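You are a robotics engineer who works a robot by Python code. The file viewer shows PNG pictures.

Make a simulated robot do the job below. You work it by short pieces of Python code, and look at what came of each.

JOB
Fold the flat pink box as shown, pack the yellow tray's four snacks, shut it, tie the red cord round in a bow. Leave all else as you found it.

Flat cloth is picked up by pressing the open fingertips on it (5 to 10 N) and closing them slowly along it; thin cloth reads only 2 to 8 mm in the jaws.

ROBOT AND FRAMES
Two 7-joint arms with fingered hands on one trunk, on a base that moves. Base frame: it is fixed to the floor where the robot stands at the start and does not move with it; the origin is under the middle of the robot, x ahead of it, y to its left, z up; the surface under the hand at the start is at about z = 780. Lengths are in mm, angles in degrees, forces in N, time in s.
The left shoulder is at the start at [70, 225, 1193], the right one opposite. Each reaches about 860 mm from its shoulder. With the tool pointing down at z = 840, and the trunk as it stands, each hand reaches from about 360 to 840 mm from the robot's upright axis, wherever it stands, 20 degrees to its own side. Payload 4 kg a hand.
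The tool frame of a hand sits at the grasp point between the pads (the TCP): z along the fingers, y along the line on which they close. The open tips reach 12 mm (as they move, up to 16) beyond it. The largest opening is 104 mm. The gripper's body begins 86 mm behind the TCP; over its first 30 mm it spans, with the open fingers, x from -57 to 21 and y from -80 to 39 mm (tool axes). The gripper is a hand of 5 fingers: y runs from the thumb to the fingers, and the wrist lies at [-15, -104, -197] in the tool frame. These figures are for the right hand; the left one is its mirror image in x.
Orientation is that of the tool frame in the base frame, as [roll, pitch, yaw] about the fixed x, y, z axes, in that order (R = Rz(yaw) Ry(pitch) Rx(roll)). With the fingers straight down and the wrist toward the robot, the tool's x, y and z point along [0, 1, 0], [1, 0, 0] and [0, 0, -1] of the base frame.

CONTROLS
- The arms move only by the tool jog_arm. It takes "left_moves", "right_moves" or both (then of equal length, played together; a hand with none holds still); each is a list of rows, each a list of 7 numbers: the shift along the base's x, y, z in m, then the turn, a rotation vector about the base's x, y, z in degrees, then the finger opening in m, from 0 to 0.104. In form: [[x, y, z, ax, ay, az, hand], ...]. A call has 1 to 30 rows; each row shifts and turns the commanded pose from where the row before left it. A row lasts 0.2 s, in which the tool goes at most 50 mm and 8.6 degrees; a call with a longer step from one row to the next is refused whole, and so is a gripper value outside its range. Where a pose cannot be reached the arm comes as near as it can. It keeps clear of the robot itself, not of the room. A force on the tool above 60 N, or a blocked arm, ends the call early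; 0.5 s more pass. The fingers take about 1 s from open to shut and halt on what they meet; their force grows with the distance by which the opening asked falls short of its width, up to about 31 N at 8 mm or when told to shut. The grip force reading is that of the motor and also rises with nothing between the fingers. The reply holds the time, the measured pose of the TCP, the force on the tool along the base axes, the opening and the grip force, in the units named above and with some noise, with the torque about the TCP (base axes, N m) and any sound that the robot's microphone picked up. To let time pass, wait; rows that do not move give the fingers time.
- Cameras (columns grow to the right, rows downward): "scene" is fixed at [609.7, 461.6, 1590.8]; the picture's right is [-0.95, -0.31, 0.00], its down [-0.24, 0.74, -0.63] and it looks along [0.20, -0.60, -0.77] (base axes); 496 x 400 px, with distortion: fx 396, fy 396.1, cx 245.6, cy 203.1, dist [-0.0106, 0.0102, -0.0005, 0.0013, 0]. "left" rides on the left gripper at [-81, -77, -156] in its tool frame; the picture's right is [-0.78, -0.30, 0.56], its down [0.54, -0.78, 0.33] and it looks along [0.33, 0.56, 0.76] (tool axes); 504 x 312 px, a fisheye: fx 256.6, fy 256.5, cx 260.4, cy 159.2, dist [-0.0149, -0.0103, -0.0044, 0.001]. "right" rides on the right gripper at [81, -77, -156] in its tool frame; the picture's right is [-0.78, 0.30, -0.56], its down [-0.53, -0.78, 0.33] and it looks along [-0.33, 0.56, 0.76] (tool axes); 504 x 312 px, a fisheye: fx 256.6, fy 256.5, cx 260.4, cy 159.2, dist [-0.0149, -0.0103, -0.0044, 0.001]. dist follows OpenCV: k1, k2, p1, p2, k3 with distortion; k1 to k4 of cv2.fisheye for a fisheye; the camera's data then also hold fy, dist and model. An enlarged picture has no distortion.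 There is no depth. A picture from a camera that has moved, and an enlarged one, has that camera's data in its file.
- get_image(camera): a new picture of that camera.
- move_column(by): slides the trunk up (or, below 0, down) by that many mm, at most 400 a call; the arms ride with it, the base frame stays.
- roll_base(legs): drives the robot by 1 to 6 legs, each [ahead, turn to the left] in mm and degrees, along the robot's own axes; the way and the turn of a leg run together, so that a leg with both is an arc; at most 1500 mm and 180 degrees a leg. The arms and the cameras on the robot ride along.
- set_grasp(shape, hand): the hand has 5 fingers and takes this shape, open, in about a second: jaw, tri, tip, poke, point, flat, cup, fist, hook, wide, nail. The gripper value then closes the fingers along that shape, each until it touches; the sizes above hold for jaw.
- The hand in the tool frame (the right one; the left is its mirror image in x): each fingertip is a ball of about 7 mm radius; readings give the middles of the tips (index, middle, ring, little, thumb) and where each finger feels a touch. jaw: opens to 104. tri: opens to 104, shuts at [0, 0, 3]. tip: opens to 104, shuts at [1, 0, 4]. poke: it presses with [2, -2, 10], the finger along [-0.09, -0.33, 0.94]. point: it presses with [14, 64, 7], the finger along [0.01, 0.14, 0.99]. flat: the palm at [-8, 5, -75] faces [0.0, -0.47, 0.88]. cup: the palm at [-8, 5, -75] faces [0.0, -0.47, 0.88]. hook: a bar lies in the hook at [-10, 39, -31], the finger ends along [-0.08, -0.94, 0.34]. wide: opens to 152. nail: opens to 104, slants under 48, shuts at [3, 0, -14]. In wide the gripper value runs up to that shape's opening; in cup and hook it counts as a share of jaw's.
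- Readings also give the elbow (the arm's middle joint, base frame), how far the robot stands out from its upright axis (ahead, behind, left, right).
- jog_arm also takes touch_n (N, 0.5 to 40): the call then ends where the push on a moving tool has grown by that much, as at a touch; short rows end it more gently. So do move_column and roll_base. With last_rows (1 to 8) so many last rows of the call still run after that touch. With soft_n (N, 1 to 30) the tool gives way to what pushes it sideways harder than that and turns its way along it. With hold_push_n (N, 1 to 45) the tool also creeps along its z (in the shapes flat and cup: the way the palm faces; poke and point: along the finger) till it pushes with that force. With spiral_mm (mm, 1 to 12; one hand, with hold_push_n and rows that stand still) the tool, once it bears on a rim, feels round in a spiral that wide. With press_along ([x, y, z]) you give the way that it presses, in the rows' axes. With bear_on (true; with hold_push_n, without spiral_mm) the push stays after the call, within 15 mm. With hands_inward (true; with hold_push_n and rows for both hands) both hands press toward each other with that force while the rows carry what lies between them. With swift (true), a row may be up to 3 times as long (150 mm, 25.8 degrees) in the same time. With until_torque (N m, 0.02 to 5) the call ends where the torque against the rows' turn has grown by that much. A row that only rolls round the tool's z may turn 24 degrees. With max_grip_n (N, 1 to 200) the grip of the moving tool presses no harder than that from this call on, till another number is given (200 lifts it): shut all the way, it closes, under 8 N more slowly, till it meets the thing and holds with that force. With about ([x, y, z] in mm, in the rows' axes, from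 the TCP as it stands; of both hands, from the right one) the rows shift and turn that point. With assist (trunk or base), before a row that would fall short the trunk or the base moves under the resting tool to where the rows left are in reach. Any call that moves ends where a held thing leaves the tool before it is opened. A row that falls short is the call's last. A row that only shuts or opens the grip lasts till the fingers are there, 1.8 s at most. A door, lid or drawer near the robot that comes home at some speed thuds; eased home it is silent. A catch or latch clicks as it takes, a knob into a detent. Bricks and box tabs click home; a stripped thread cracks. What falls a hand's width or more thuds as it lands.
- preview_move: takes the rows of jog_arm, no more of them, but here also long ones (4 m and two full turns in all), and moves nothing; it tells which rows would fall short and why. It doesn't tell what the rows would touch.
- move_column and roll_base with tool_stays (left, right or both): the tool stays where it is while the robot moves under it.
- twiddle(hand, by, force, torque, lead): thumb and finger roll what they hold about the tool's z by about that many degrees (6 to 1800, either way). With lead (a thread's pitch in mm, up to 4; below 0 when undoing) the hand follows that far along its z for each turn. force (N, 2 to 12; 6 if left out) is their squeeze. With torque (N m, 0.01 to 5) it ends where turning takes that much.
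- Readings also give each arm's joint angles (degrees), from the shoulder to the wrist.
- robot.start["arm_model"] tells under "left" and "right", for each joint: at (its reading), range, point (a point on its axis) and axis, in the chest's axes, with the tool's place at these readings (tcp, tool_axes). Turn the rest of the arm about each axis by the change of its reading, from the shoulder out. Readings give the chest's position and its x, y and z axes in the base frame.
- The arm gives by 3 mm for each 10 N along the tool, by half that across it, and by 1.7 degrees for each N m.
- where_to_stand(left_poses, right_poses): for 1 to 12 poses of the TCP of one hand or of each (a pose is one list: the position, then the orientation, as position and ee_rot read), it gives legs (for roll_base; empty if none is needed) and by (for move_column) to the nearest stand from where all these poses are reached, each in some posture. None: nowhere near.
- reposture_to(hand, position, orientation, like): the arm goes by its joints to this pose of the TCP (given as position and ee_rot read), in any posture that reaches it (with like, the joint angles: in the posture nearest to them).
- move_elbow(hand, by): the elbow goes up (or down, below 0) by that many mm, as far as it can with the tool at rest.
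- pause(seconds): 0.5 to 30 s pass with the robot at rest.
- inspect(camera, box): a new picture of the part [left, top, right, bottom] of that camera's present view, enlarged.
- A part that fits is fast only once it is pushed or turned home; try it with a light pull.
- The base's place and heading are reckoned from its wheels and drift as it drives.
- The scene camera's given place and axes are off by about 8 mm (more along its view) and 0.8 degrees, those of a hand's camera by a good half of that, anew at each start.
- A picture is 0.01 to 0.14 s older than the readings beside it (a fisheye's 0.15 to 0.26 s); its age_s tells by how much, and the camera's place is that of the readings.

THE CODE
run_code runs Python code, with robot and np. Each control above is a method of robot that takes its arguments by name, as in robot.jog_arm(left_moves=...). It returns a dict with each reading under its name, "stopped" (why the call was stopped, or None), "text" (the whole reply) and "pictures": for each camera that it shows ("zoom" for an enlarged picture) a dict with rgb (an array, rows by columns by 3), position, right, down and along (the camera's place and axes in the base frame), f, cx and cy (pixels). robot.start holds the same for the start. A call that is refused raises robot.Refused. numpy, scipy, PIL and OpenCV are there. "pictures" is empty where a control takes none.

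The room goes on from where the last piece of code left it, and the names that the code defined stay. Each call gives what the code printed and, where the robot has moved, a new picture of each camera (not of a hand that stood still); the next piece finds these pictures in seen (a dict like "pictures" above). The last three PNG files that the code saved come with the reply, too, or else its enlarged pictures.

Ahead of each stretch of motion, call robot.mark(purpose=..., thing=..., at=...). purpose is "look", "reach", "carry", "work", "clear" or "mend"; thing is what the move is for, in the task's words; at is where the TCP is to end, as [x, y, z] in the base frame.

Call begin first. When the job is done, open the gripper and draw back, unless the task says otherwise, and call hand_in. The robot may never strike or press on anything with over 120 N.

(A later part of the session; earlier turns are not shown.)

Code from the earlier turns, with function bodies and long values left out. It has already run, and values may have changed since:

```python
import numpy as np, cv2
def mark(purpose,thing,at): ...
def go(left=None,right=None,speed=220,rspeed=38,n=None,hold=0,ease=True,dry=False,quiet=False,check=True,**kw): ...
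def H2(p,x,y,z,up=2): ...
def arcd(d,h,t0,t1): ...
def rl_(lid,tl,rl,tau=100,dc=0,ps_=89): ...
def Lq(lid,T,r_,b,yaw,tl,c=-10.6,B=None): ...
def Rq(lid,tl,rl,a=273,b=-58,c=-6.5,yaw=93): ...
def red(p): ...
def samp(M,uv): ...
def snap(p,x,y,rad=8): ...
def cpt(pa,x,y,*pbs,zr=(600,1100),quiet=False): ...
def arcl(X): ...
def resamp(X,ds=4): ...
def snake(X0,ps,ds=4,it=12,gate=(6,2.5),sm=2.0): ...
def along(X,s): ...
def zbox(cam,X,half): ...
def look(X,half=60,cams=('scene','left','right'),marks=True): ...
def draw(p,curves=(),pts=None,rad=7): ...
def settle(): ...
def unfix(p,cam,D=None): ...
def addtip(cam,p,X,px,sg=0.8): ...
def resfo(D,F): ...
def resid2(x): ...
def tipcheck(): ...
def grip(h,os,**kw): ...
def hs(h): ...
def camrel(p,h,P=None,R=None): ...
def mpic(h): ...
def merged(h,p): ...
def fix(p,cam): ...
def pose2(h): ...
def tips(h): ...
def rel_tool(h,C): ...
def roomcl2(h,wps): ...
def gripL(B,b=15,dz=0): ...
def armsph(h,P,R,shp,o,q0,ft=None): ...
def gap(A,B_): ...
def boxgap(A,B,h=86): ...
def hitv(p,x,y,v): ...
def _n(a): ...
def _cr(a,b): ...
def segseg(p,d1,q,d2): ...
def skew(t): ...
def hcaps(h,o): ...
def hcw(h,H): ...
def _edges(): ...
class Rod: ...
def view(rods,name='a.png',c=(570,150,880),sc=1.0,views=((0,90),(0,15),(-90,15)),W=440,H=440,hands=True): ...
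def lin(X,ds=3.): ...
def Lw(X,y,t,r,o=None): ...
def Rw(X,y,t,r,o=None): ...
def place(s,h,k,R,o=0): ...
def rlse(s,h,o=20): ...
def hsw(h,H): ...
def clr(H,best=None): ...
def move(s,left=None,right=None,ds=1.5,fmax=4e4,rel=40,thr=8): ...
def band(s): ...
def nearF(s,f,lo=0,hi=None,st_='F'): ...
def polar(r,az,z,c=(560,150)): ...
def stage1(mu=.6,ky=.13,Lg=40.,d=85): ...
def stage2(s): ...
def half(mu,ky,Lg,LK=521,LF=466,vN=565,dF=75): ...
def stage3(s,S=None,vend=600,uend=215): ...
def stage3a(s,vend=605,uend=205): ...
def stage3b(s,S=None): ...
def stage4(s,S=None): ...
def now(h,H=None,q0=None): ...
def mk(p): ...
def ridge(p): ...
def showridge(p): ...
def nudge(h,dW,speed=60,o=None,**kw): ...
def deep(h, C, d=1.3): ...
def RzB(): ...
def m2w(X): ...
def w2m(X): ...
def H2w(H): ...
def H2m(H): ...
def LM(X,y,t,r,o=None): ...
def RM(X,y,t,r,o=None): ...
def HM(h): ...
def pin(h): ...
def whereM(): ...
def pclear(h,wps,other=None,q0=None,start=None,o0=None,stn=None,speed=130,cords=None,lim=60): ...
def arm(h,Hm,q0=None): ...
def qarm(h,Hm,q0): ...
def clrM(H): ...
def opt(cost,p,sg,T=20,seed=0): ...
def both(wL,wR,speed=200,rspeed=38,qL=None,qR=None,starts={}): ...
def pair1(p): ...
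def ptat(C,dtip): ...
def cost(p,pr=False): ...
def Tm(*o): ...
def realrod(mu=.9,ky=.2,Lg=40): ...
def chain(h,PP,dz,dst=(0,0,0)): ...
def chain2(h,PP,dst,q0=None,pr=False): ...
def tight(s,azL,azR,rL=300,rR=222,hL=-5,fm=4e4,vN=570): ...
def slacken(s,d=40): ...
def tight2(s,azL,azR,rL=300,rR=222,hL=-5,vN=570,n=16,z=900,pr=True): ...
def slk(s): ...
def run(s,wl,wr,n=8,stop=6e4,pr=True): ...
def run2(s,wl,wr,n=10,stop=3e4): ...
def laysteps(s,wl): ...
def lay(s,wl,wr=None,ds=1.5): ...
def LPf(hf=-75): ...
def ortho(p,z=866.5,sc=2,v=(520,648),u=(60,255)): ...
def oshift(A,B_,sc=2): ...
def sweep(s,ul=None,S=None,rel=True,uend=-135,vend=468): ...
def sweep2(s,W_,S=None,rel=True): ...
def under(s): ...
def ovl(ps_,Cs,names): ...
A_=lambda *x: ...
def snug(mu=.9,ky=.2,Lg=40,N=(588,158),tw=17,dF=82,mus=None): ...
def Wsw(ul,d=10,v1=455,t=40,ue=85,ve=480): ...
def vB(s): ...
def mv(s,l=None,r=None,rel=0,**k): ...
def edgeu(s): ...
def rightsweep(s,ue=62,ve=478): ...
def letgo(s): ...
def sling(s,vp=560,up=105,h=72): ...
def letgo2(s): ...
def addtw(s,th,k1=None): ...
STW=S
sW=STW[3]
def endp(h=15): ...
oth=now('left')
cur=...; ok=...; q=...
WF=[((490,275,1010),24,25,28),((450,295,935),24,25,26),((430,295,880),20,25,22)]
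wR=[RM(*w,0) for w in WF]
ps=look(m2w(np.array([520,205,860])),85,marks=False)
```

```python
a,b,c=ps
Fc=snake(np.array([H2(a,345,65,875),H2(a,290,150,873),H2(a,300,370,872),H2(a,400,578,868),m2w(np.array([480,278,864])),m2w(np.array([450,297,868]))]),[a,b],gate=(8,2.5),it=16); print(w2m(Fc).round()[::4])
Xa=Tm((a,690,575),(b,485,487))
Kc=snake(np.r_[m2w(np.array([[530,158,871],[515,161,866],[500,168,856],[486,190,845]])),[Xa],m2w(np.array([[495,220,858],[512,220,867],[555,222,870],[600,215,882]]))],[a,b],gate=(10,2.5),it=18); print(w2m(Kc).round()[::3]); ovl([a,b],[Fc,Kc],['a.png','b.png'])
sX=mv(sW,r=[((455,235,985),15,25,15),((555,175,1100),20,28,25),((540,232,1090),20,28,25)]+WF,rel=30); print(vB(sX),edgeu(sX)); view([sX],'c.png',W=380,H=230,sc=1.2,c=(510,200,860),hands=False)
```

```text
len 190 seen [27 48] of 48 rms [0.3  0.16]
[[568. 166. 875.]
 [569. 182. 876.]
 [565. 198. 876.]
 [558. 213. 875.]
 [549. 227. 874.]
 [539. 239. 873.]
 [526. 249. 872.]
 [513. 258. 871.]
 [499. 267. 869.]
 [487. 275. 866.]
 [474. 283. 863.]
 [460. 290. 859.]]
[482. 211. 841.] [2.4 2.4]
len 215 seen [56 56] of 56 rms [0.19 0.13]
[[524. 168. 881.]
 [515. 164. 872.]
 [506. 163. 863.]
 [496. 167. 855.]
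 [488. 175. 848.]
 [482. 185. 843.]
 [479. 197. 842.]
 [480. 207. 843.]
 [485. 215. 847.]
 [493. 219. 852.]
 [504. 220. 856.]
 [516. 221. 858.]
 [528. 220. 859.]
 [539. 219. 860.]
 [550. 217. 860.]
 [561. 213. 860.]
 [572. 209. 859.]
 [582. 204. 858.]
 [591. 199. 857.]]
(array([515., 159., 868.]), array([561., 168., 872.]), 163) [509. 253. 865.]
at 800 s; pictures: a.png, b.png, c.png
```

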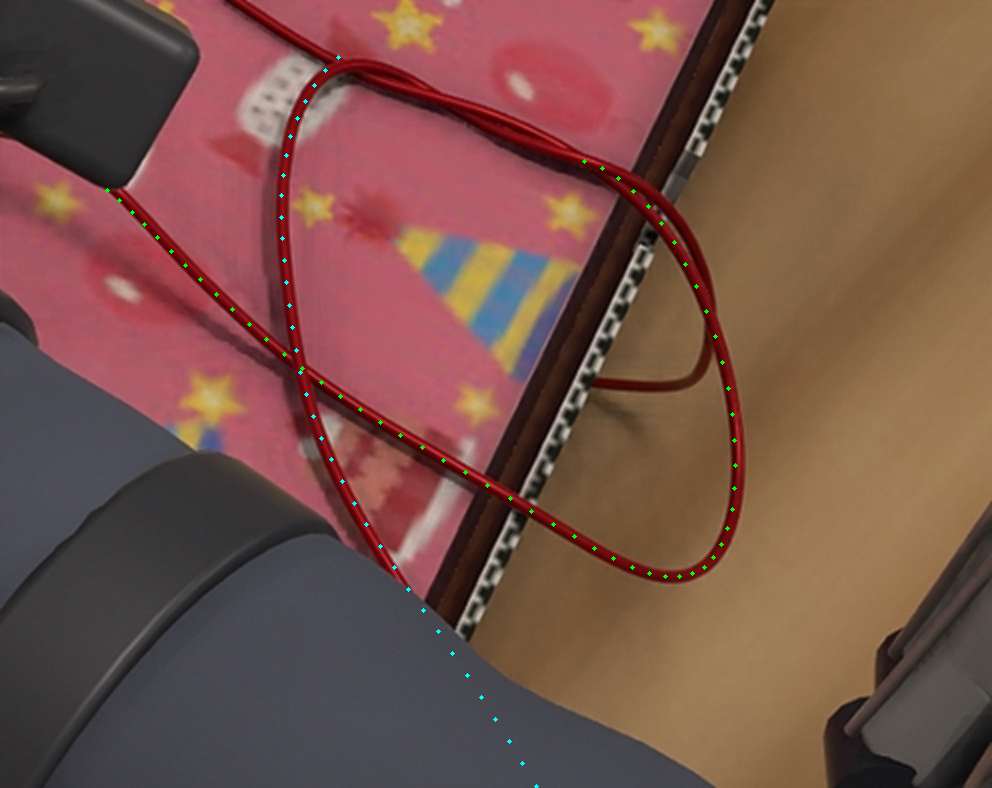

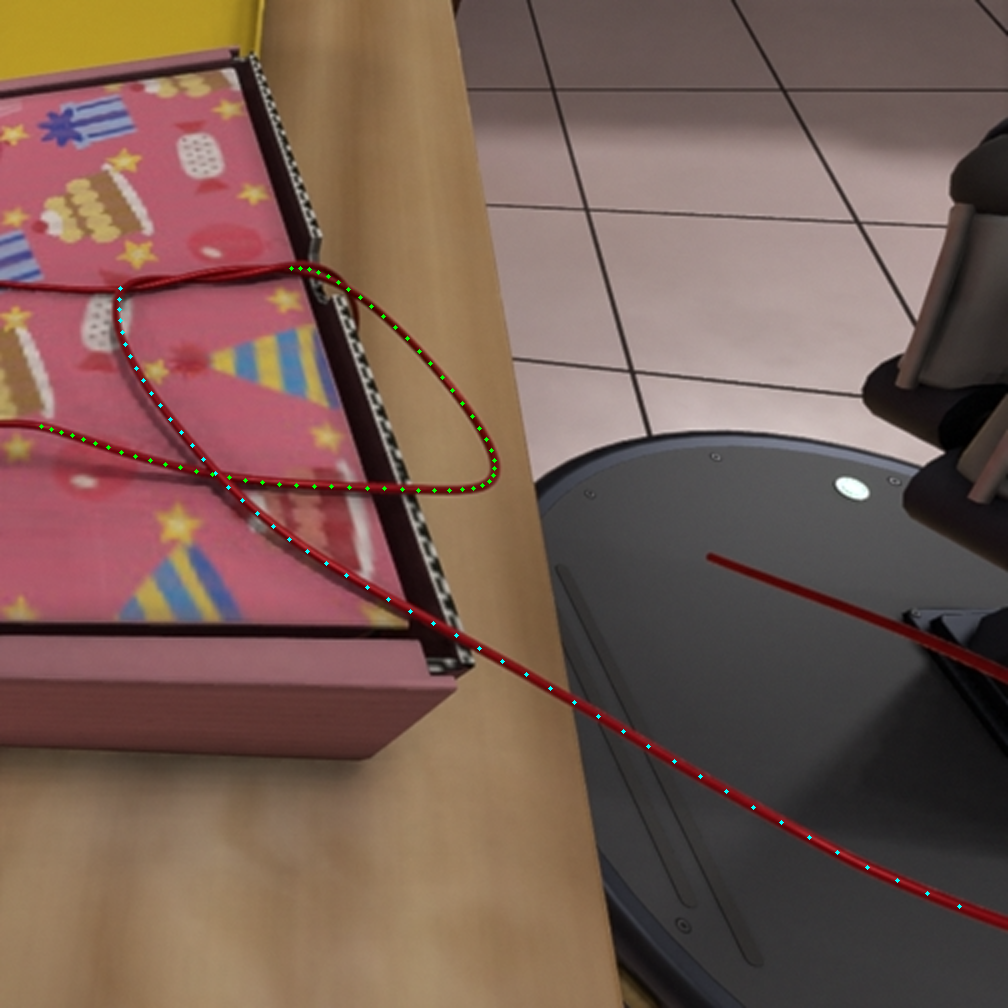

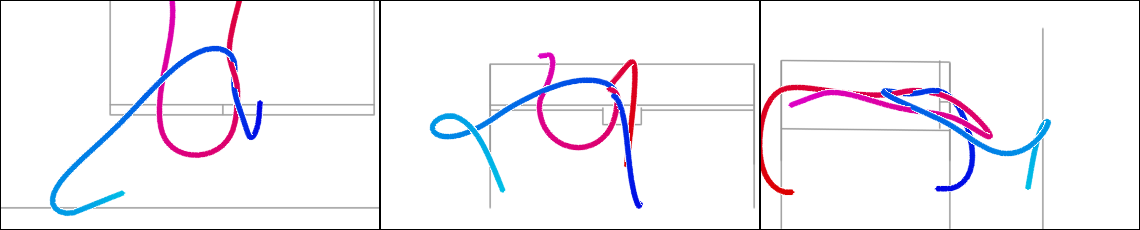

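```python
WS=[((415,262,865),18,28,18),((435,250,815),14,32,16),((450,220,802),10,35,15),((452,150,802),10,33,15),((458,105,815),18,28,18),((470,92,865),25,18,20),((500,98,895),30,12,20),((535,102,885),35,10,20)]
S=[]
for s_0 in (sX,STW[1]):
    s=s_0.cp(); T_=[]
    for w in WS: s=mv(s,r=[w],fmax=6e3); T_.append(s)
    print([edgeu(x) for x in T_[:4]],under(T_[3]),under(s)); s2=mv(s,l=[((600,226,882),-75,10,-25)],rel=30); s3=letgo2(s2); S+=[T_[3],s2,s3]
view(S,'c.png',W=380,H=230,sc=1.2,c=(530,170,845),hands=False); SY=S
wR=[RM(*w,0) for w in WS]; q=None; cur=None
for w in wR:
    c,q,el=pclear('right',[w],other=oth,q0=q,start=cur,lim=60); cur=w[:2]; print(c,q)
```

```text
[array([509., 253., 865.]), array([510., 252., 866.]), array([509., 253., 865.]), array([510., 237., 865.])] [] [(160, 1)]
[array([510., 246., 866.]), array([509., 247., 865.]), array([509., 246., 865.]), array([509., 229., 865.])] [(216, 1)] [(152, 1)]
{'trunk': (55, 'wrist')} [ 26.  18. -83. 114. -32. -68.  90.]
{'table': (33, 'thumb'), 'box': (53, 'middle'), 'trunk': (55, 'wrist')} [ 22.  17. -84. 102. -44. -65.  99.]
{'table': (11, 'thumb'), 'box': (42, 'middle'), 'trunk': (58, 'wrist')} [ 21.  18. -83. 100. -51. -66. 104.]
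{'table': (11, 'thumb'), 'box': (38, 'middle')} [ 21.  30. -82. 108. -48. -62. 106.]
{'table': (18, 'thumb'), 'box': (25, 'middle')} [ 27.  44. -82. 114. -37. -47. 106.]
{'table': (42, 'thumb'), 'box': (15, 'ring')} [ 46.  52. -88. 120.  -3. -37.  91.]
{'box': (18, 'index')} [ 66.  50. -98. 115.  24. -31.  77.]
{'box': (11, 'thumb')} [  76.   44. -108.  104.   40.  -20.   66.]
at 800 s; pictures: c.png
```

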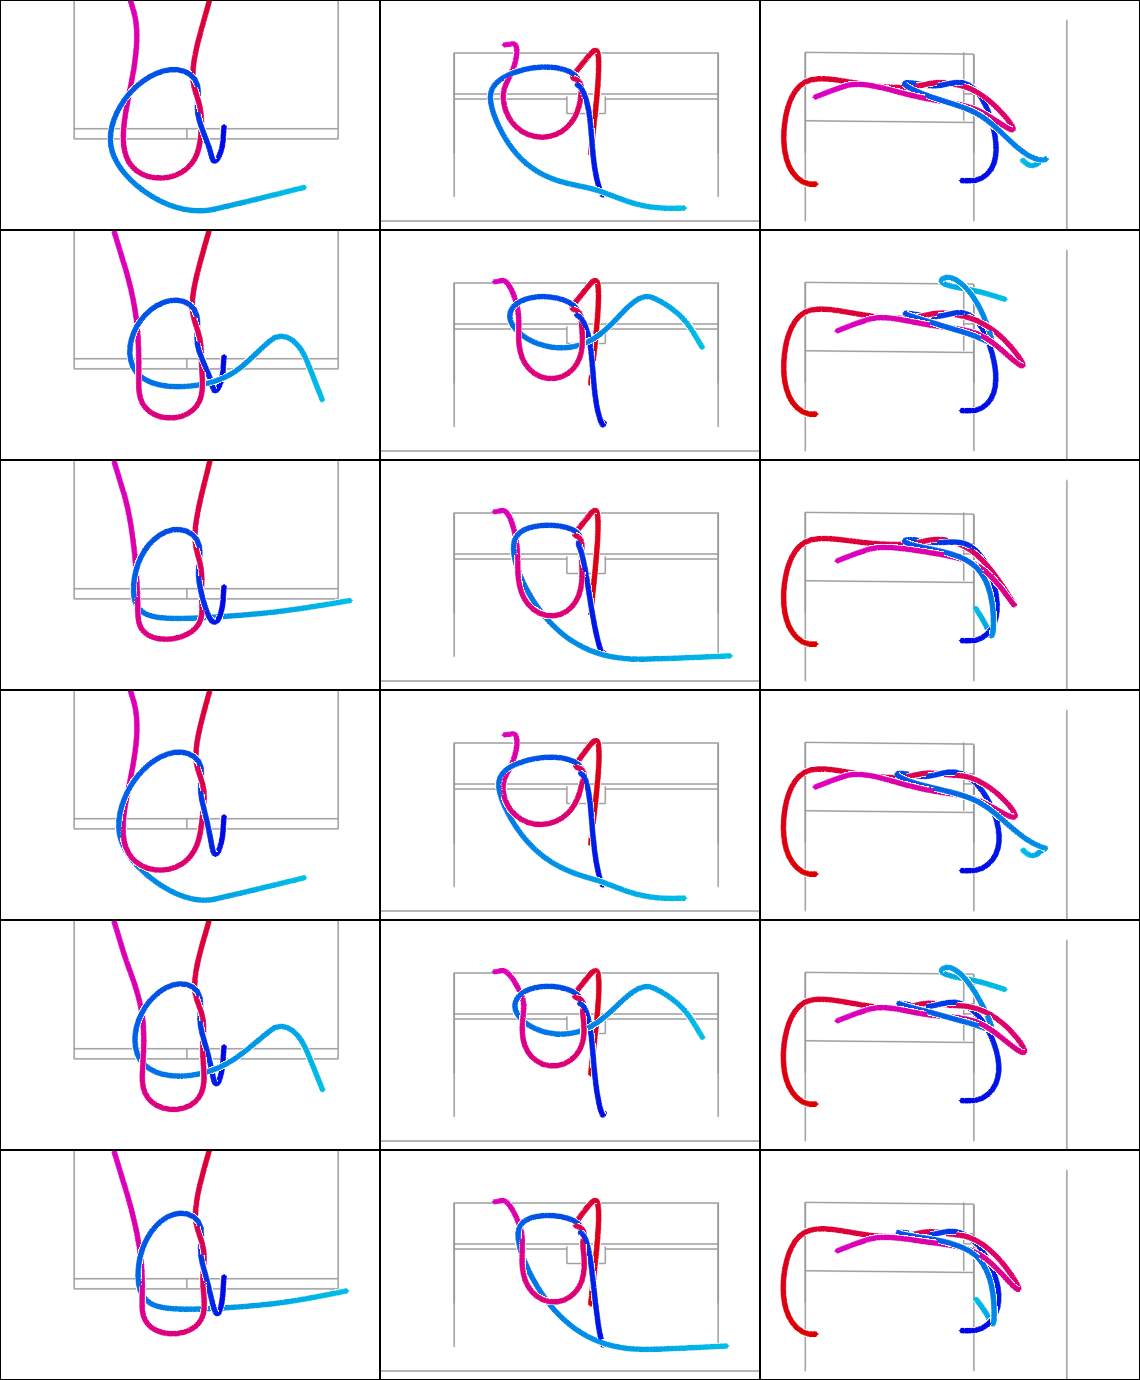

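```python
mark('work','red cord',wR[3][0])
r=go(None,wR[:4],speed=75,rspeed=30); settle(); whereM()
ps=look(m2w(np.array([505,190,845])),85,marks=False)
```

```text
R [455.9 131.2 806.1] ytr [24.4 33.  14.6] F [-0.   0.8  0.3] w 0.0 g 4.4 el [ 310 -292  970] q [ 22  30 -82 108 -47 -63 105]
L pinch(M) [618.3 217.7 883.3] ytr [-75.  10. -25.]
R pinch(M) [454.  150.7 802.6] ytr [10. 33. 15.]
at 804 s; pictures: scene, right, a.png, b.png, c.png
```

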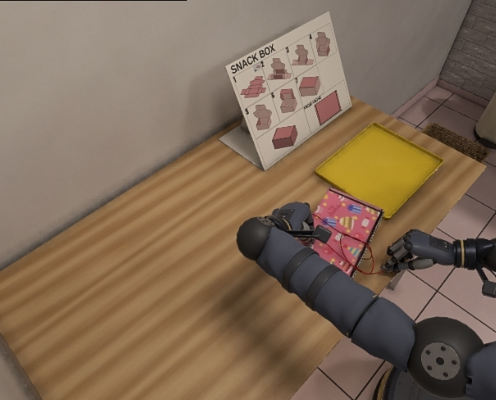

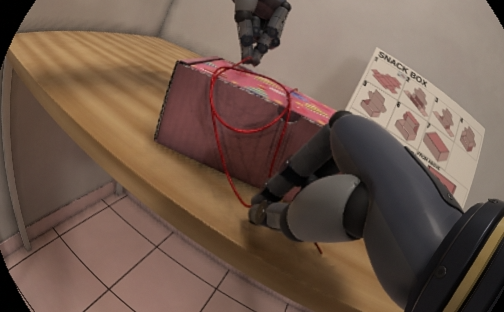

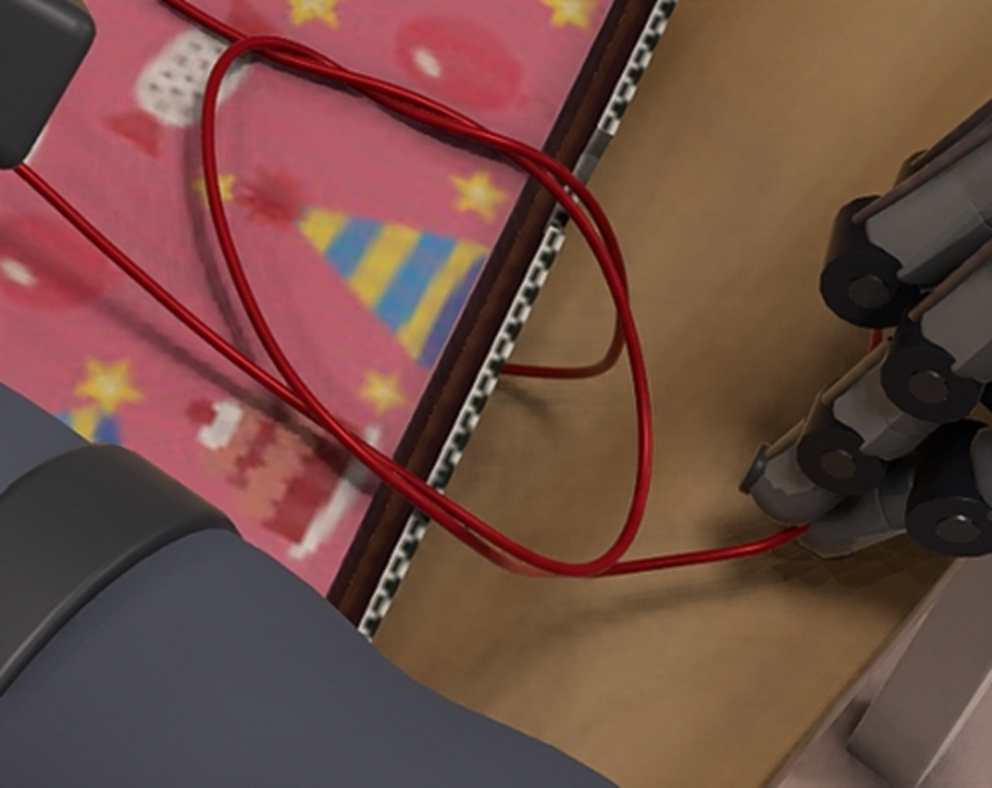

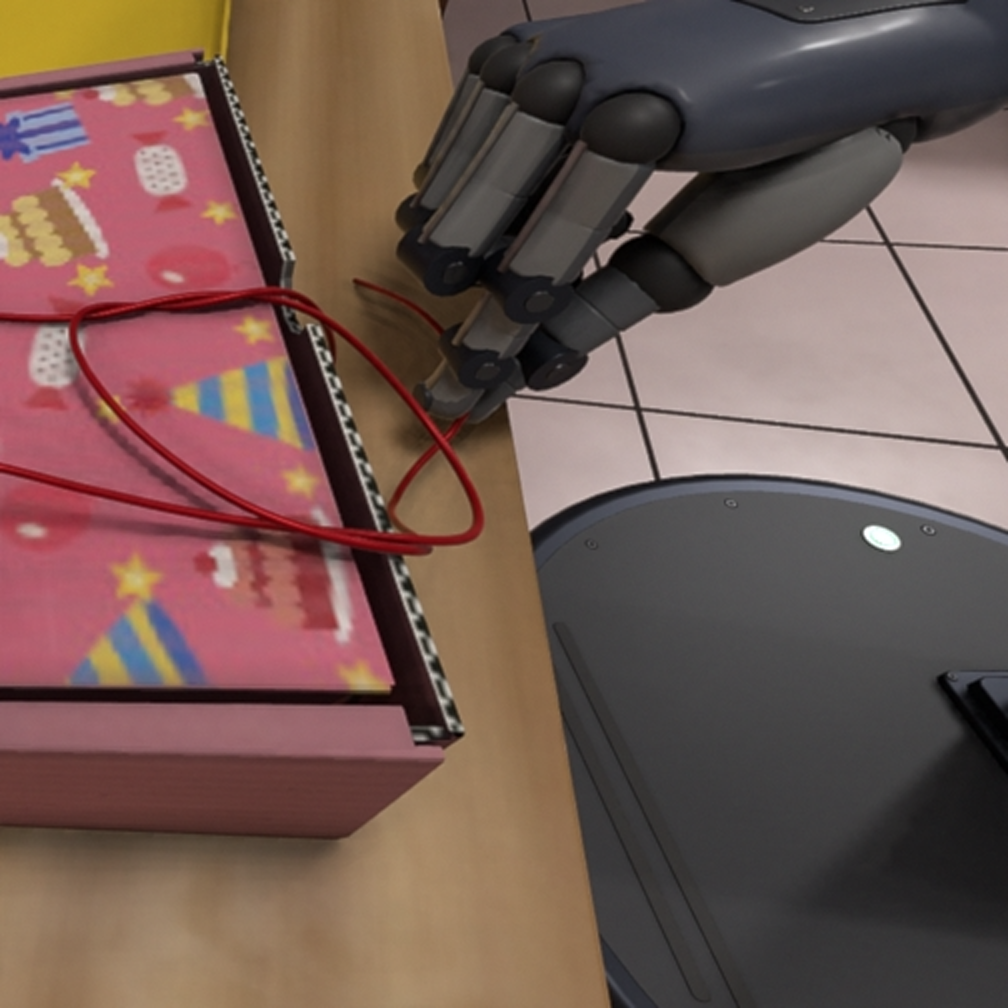

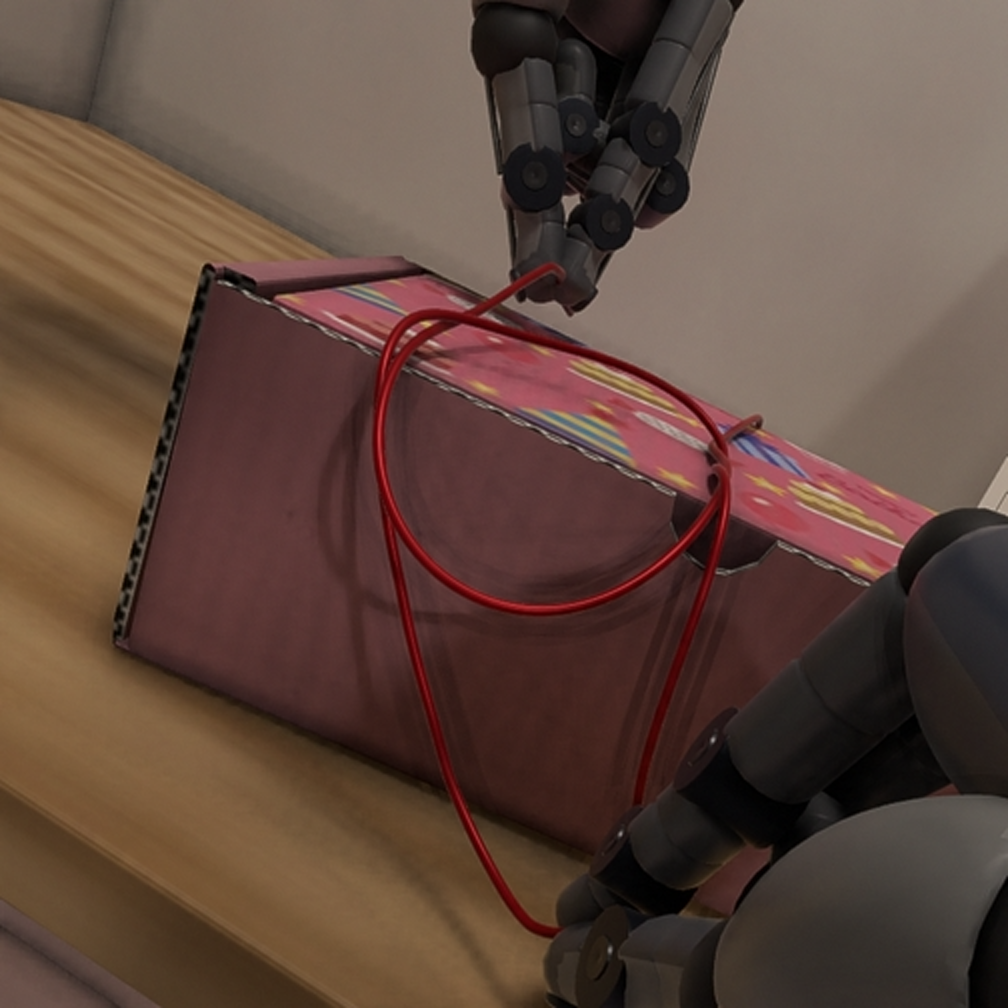

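```python
sU=SY[0]
def fr(s,mu): s=s.cp(); s.mu=s.mus=mu; return s
def chord(s,u=185):
    F2=lin(s.x[:s.nF][::-1],1.); i0=200; i=i0+np.argmax((F2[i0:,0]<509)); j=i+np.argmax(F2[i:,1]<u); return F2[j].round(),int(j)
OPT={'A':[((458,105,815),18,28,18),((470,92,865),30,15,20),((500,100,925),50,8,15),((548,112,905),70,8,15),((548,112,884),70,8,15)],
     'B':[((458,105,815),18,28,18),((470,92,865),30,15,20),((500,100,925),45,8,15),((555,110,905),55,8,15),((555,110,884),55,8,15)],
     'C':[((458,105,815),18,28,18),((470,92,865),30,15,20),((500,105,925),55,8,15),((548,122,915),85,8,15),((548,122,884),85,8,15)]}
S=[]
for k,w in OPT.items():
    print(k,pclear('right',[RM(*x,0) for x in w],other=oth,lim=60)[:2])
    for mu in(.45,.8):
        s=mv(fr(sU,mu),r=w,fmax=6e3); s=mv(s,l=[((600,226,882),-75,10,-25)],rel=30); s3=letgo2(s); print('  ',mu,chord(s),chord(s3),s3.x[0].round()); S.append(s3)
view(S,'c.png',W=380,H=230,sc=1.2,c=(540,160,845),hands=False)
```

```text
A ({'table': (19, 'thumb'), 'box': (10, 'thumb'), 'joint': (8, 'q3/4')}, array([ 100.,   21., -144.,   83.,   18.,   26.,   88.]))
   0.45 (array([496., 185., 853.]), 287) (array([492., 185., 850.]), 291) [607.  53. 868.]
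   0.8 (array([497., 184., 853.]), 290) (array([490., 185., 846.]), 297) [566.  24. 865.]
B ({'table': (18, 'thumb'), 'box': (10, 'thumb'), 'joint': (8, 'q3/4')}, array([ 101.,   24., -144.,   91.,   40.,   11.,   75.]))
   0.45 (array([497., 185., 854.]), 287) (array([494., 184., 853.]), 289) [604.  37. 867.]
   0.8 (array([497., 185., 854.]), 290) (array([495., 184., 851.]), 293) [578.  20. 860.]
C ({'table': (19, 'thumb'), 'box': (10, 'thumb'), 'joint': (7, 'q3/4')}, array([  98.,   15., -145.,   71.,   13.,   42.,   87.]))
   0.45 (array([494., 185., 851.]), 290) (array([491., 184., 848.]), 294) [620.  80. 868.]
   0.8 (array([496., 185., 852.]), 293) (array([490., 185., 846.]), 300) [582.  40. 868.]
at 804 s; pictures: c.png
```

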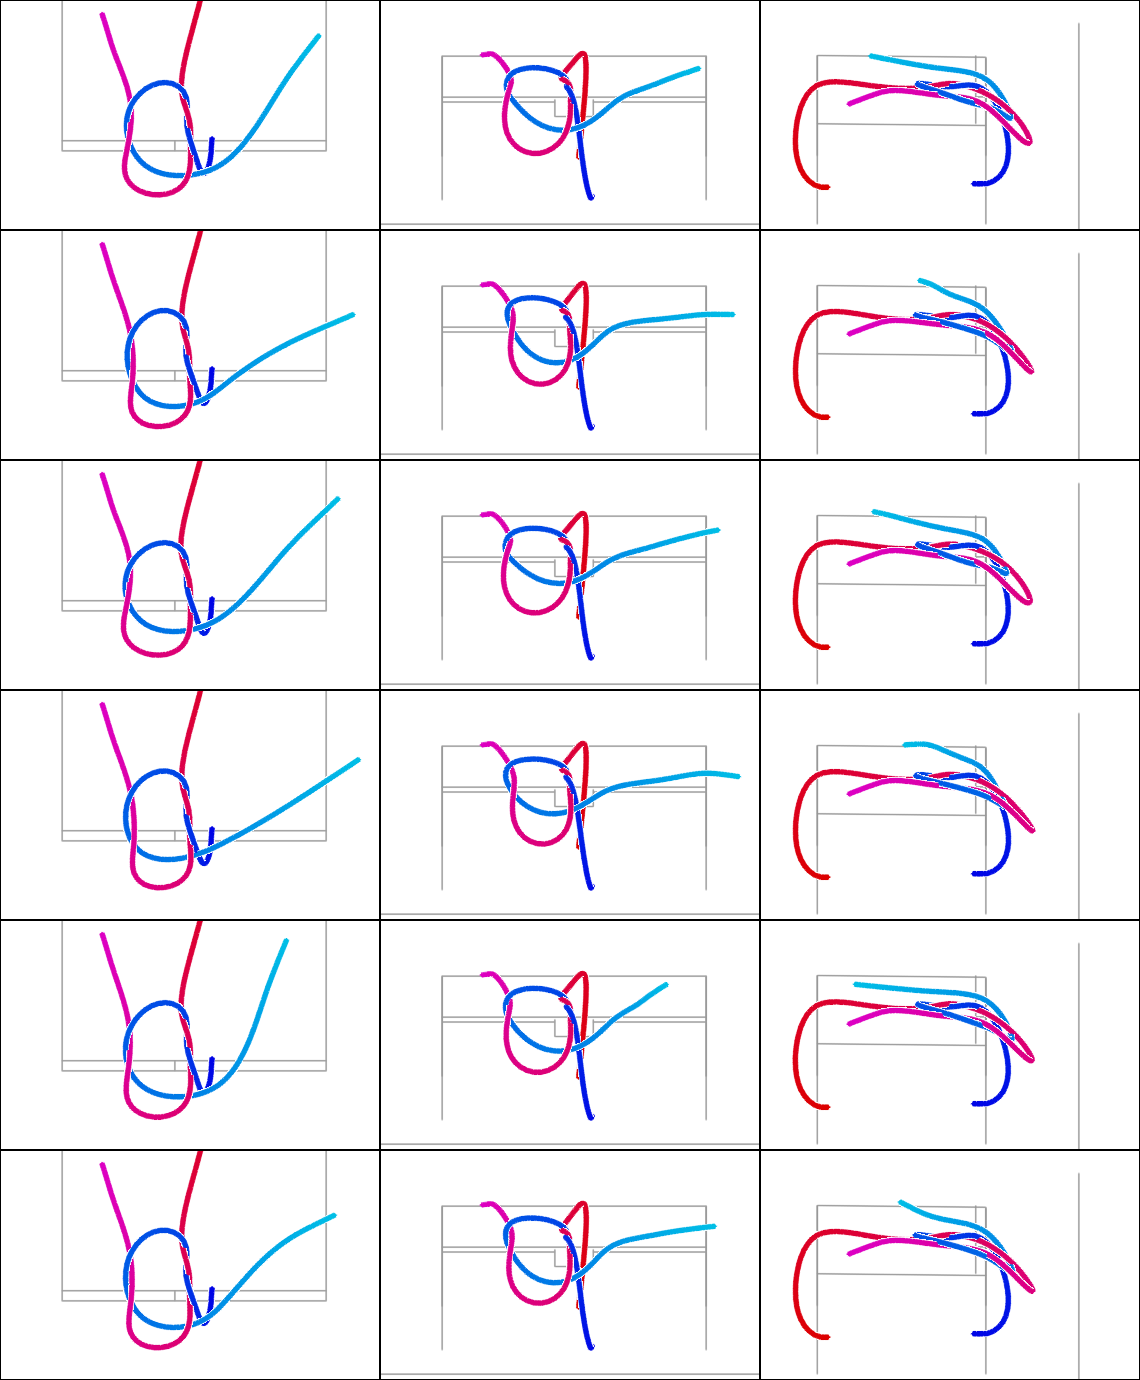

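```python
OPT={'D':[((458,105,815),15,28,18),((468,95,865),18,15,18),((500,105,920),25,5,12),((556,112,905),42,3,10),((556,112,884),42,3,10)],
     'E':[((458,105,815),15,28,18),((468,95,865),18,15,18),((500,105,920),25,0,5),((552,116,905),52,0,0),((552,116,884),52,0,0)],
     'F':[((458,105,815),15,28,18),((468,95,865),18,15,25),((500,105,920),25,5,30),((552,116,905),50,0,30),((552,116,884),50,0,30)]}
S=[]
for k,w in OPT.items():
    print(k,pclear('right',[RM(*x,0) for x in w],other=oth,lim=70)[:2])
    for mu in(.45,.8):
        s=mv(fr(sU,mu),r=w,fmax=6e3); s=mv(s,l=[((600,226,882),-75,10,-25)],rel=30); s3=letgo2(s); print('  ',mu,chord(s),chord(s3),s3.x[0].round()); S.append(s3)
view(S,'c.png',W=380,H=230,sc=1.2,c=(540,160,845),hands=False); SZ=S
```

```text
D ({'table': (19, 'thumb'), 'tray': (66, 'little'), 'box': (11, 'thumb')}, array([ 73.,  38., -97.,  98.,  62., -35.,  33.]))
   0.45 (array([495., 185., 854.]), 295) (array([494., 184., 853.]), 297) [592.  31. 867.]
   0.8 (array([497., 184., 854.]), 296) (array([495., 185., 853.]), 297) [558.  22. 864.]
E ({'table': (19, 'thumb'), 'tray': (67, 'little'), 'box': (10, 'index')}, array([ 73.,  35., -96.,  98.,  60., -42.,  22.]))
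   0.45 (array([494., 184., 851.]), 298) (array([493., 185., 851.]), 299) [602.  47. 868.]
   0.8 (array([495., 185., 852.]), 299) (array([493., 184., 851.]), 301) [579.  33. 867.]
F ({'table': (19, 'thumb'), 'tray': (67, 'little'), 'box': (11, 'thumb')}, array([  74.,   34., -100.,   79.,  123.,  -37.,  -19.]))
   0.45 (array([496., 185., 854.]), 293) (array([492., 185., 849.]), 297) [583.  33. 867.]
   0.8 (array([498., 185., 855.]), 292) (array([492., 185., 851.]), 297) [550.  19. 864.]
at 804 s; pictures: c.png
```

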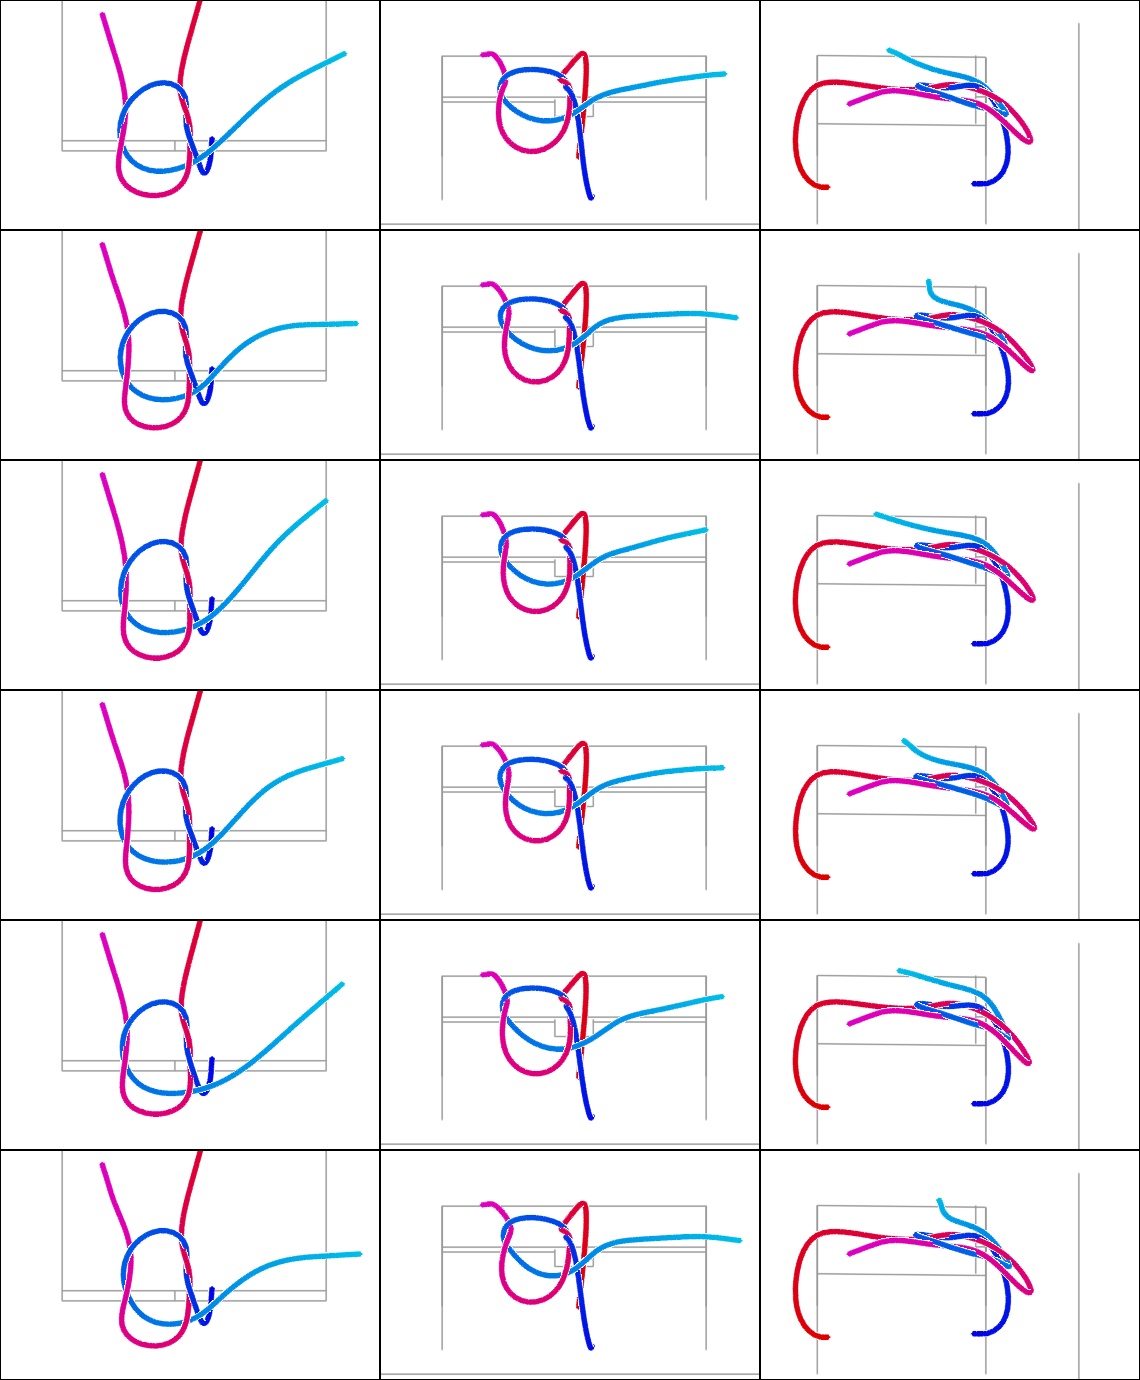

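```python
wR=[RM(*w,0) for w in [((458,112,815),15,28,18),((468,102,865),18,15,18),((500,108,920),25,0,5),((530,114,910),42,0,2)]]
print(pclear('right',wR,other=oth,lim=70)[:2])
mark('work','red cord',wR[-1][0])
r=go(None,wR,speed=65,rspeed=25); settle(); whereM()
ps=look(m2w(np.array([515,170,860])),85,marks=False)
```

```text
({'table': (20, 'thumb'), 'box': (18, 'ring')}, array([ 72.,  37., -92., 107.,  51., -50.,  40.]))
R [540.8 118.1 913. ] ytr [56.5 -0.2  2.3] F [ 0.1 -0.7 -0.5] w 0.0 g 4.1 el [ 462 -286 1161] q [ 72  37 -92 107  52 -50  39]
L pinch(M) [618.4 217.7 883.3] ytr [-75.  10. -25.]
R pinch(M) [531.6 114.2 909.3] ytr [42. -0.  2.]
at 809 s; pictures: scene, right, a.png, b.png, c.png
```

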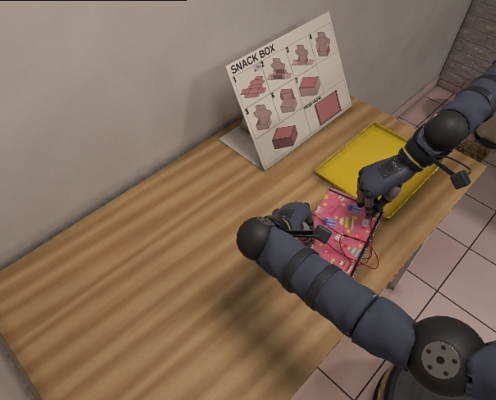

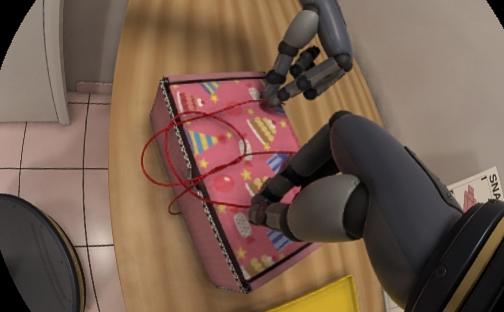

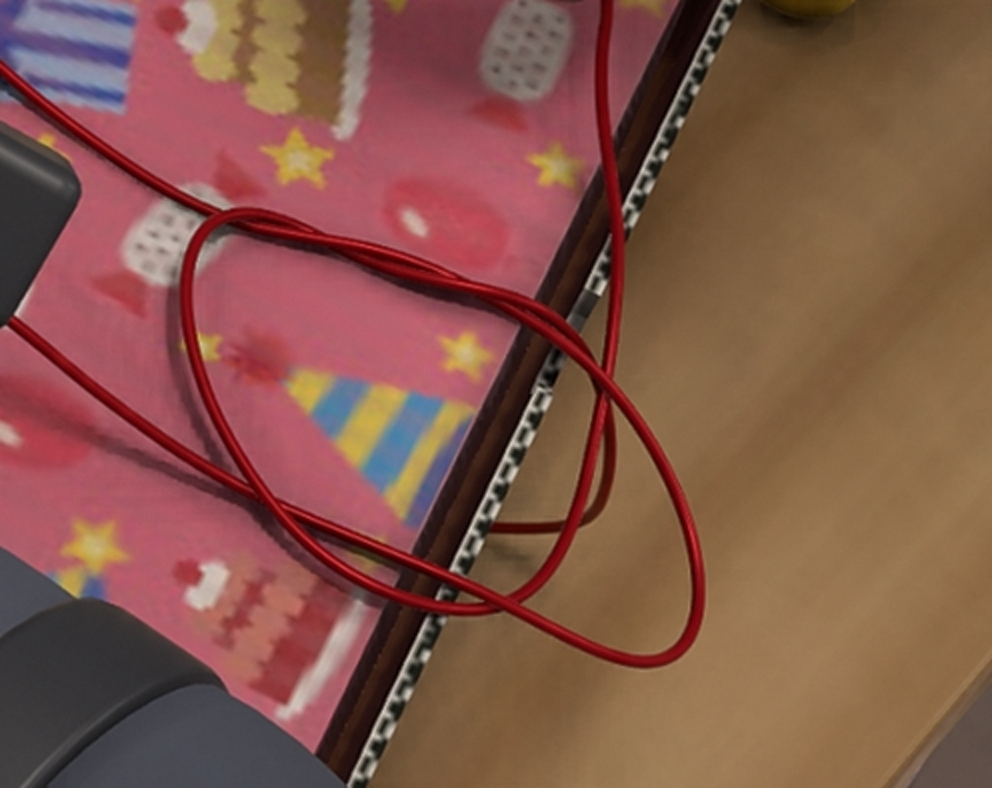

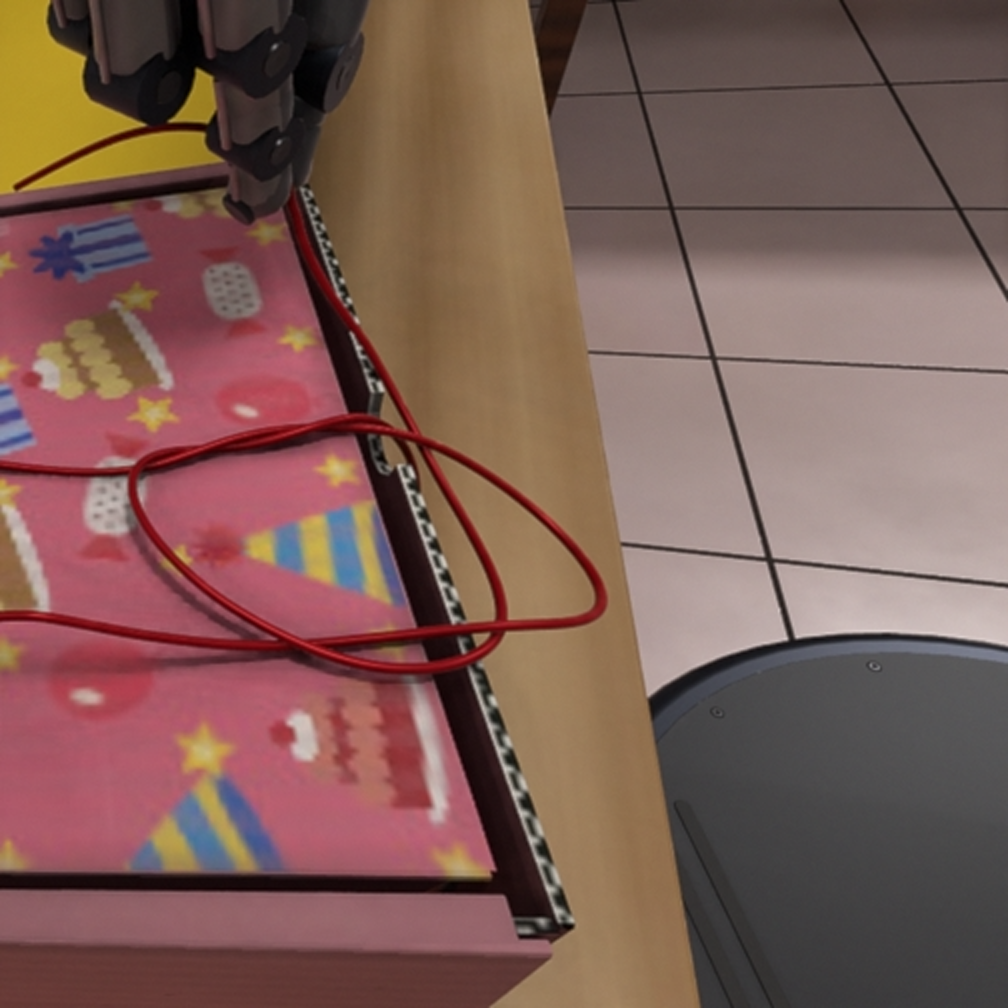

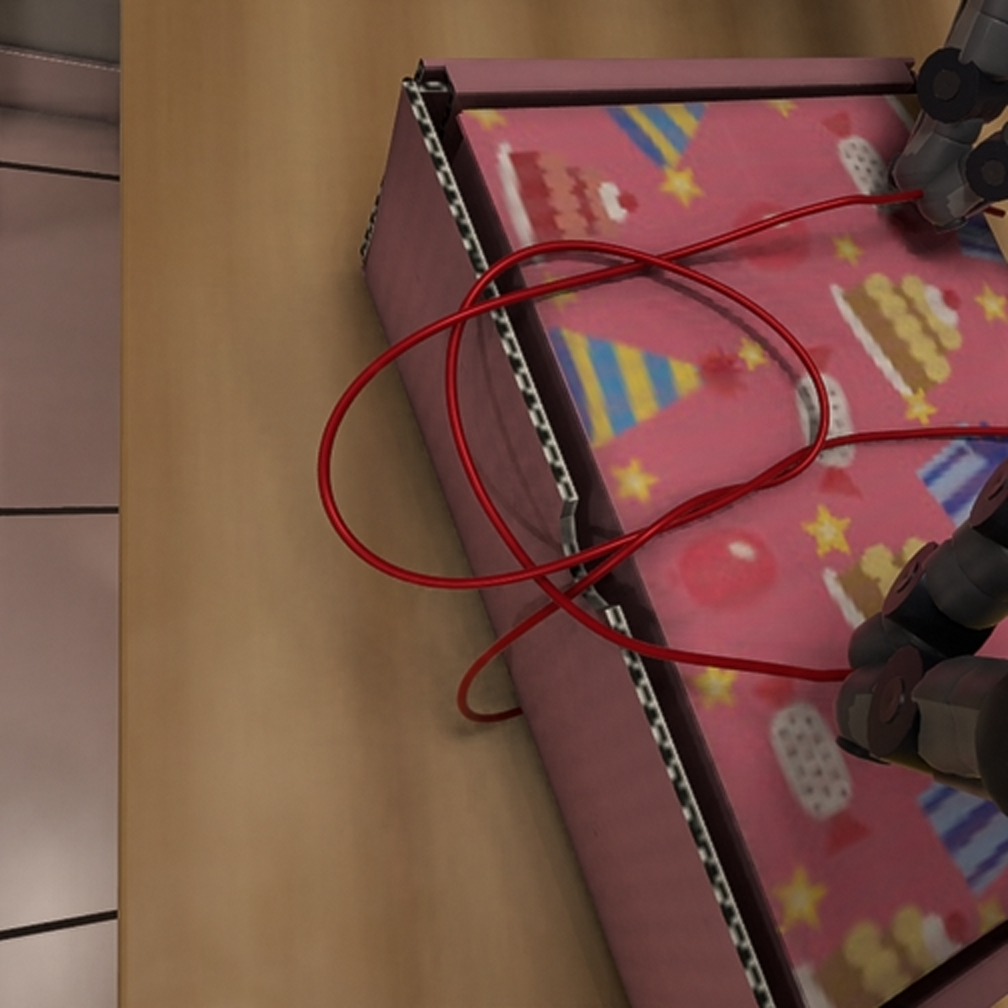

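```python
a,b,c=ps
Fc=snake(np.array([H2(c,810,458,874),H2(c,820,385,878),H2(c,740,300,876),H2(c,650,262,872),H2(c,560,245,868),H2(c,480,290,864),H2(c,452,400,863),H2(c,500,530,864),H2(c,570,605,870),H2(c,650,650,885),H2(c,840,674,906)]),ps,gate=(8,2.5),it=18); print(w2m(Fc).round()[::3])
Kc=snake(np.array([H2(c,700,510,871),H2(c,600,550,870),H2(c,470,584,864),H2(c,360,555,857),H2(c,325,460,852),H2(c,370,368,856),H2(c,470,315,865),H2(c,650,262,870),H2(c,850,203,882)]),ps,gate=(8,2.5),it=18); print(w2m(Kc).round()[::3]); ovl([a,b,c],[Fc,Kc],['a.png','b.png','c.png'])
```

```text
len 227 seen [58 58 58] of 58 rms [0.64 0.22 0.18]
[[562. 163. 870.]
 [568. 171. 874.]
 [568. 181. 875.]
 [563. 193. 875.]
 [555. 203. 873.]
 [544. 212. 872.]
 [533. 217. 871.]
 [522. 219. 869.]
 [512. 216. 867.]
 [504. 209. 863.]
 [499. 199. 859.]
 [498. 185. 856.]
 [499. 172. 856.]
 [502. 159. 858.]
 [505. 149. 863.]
 [508. 141. 868.]
 [512. 135. 874.]
 [518. 130. 882.]
 [523. 124. 891.]
 [527. 119. 902.]]
len 213 seen [55 55 55] of 55 rms [0.83 0.27 0.2 ]
[[533. 160. 871.]
 [521. 157. 870.]
 [510. 157. 866.]
 [499. 159. 860.]
 [489. 162. 853.]
 [481. 169. 848.]
 [476. 178. 846.]
 [475. 188. 847.]
 [478. 197. 851.]
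 [486. 203. 857.]
 [496. 207. 863.]
 [509. 210. 867.]
 [521. 211. 868.]
 [534. 212. 869.]
 [546. 213. 870.]
 [557. 214. 873.]
 [568. 214. 877.]
 [578. 214. 882.]
 [589. 214. 887.]]
at 809 s; pictures: a.png, b.png, c.png
```

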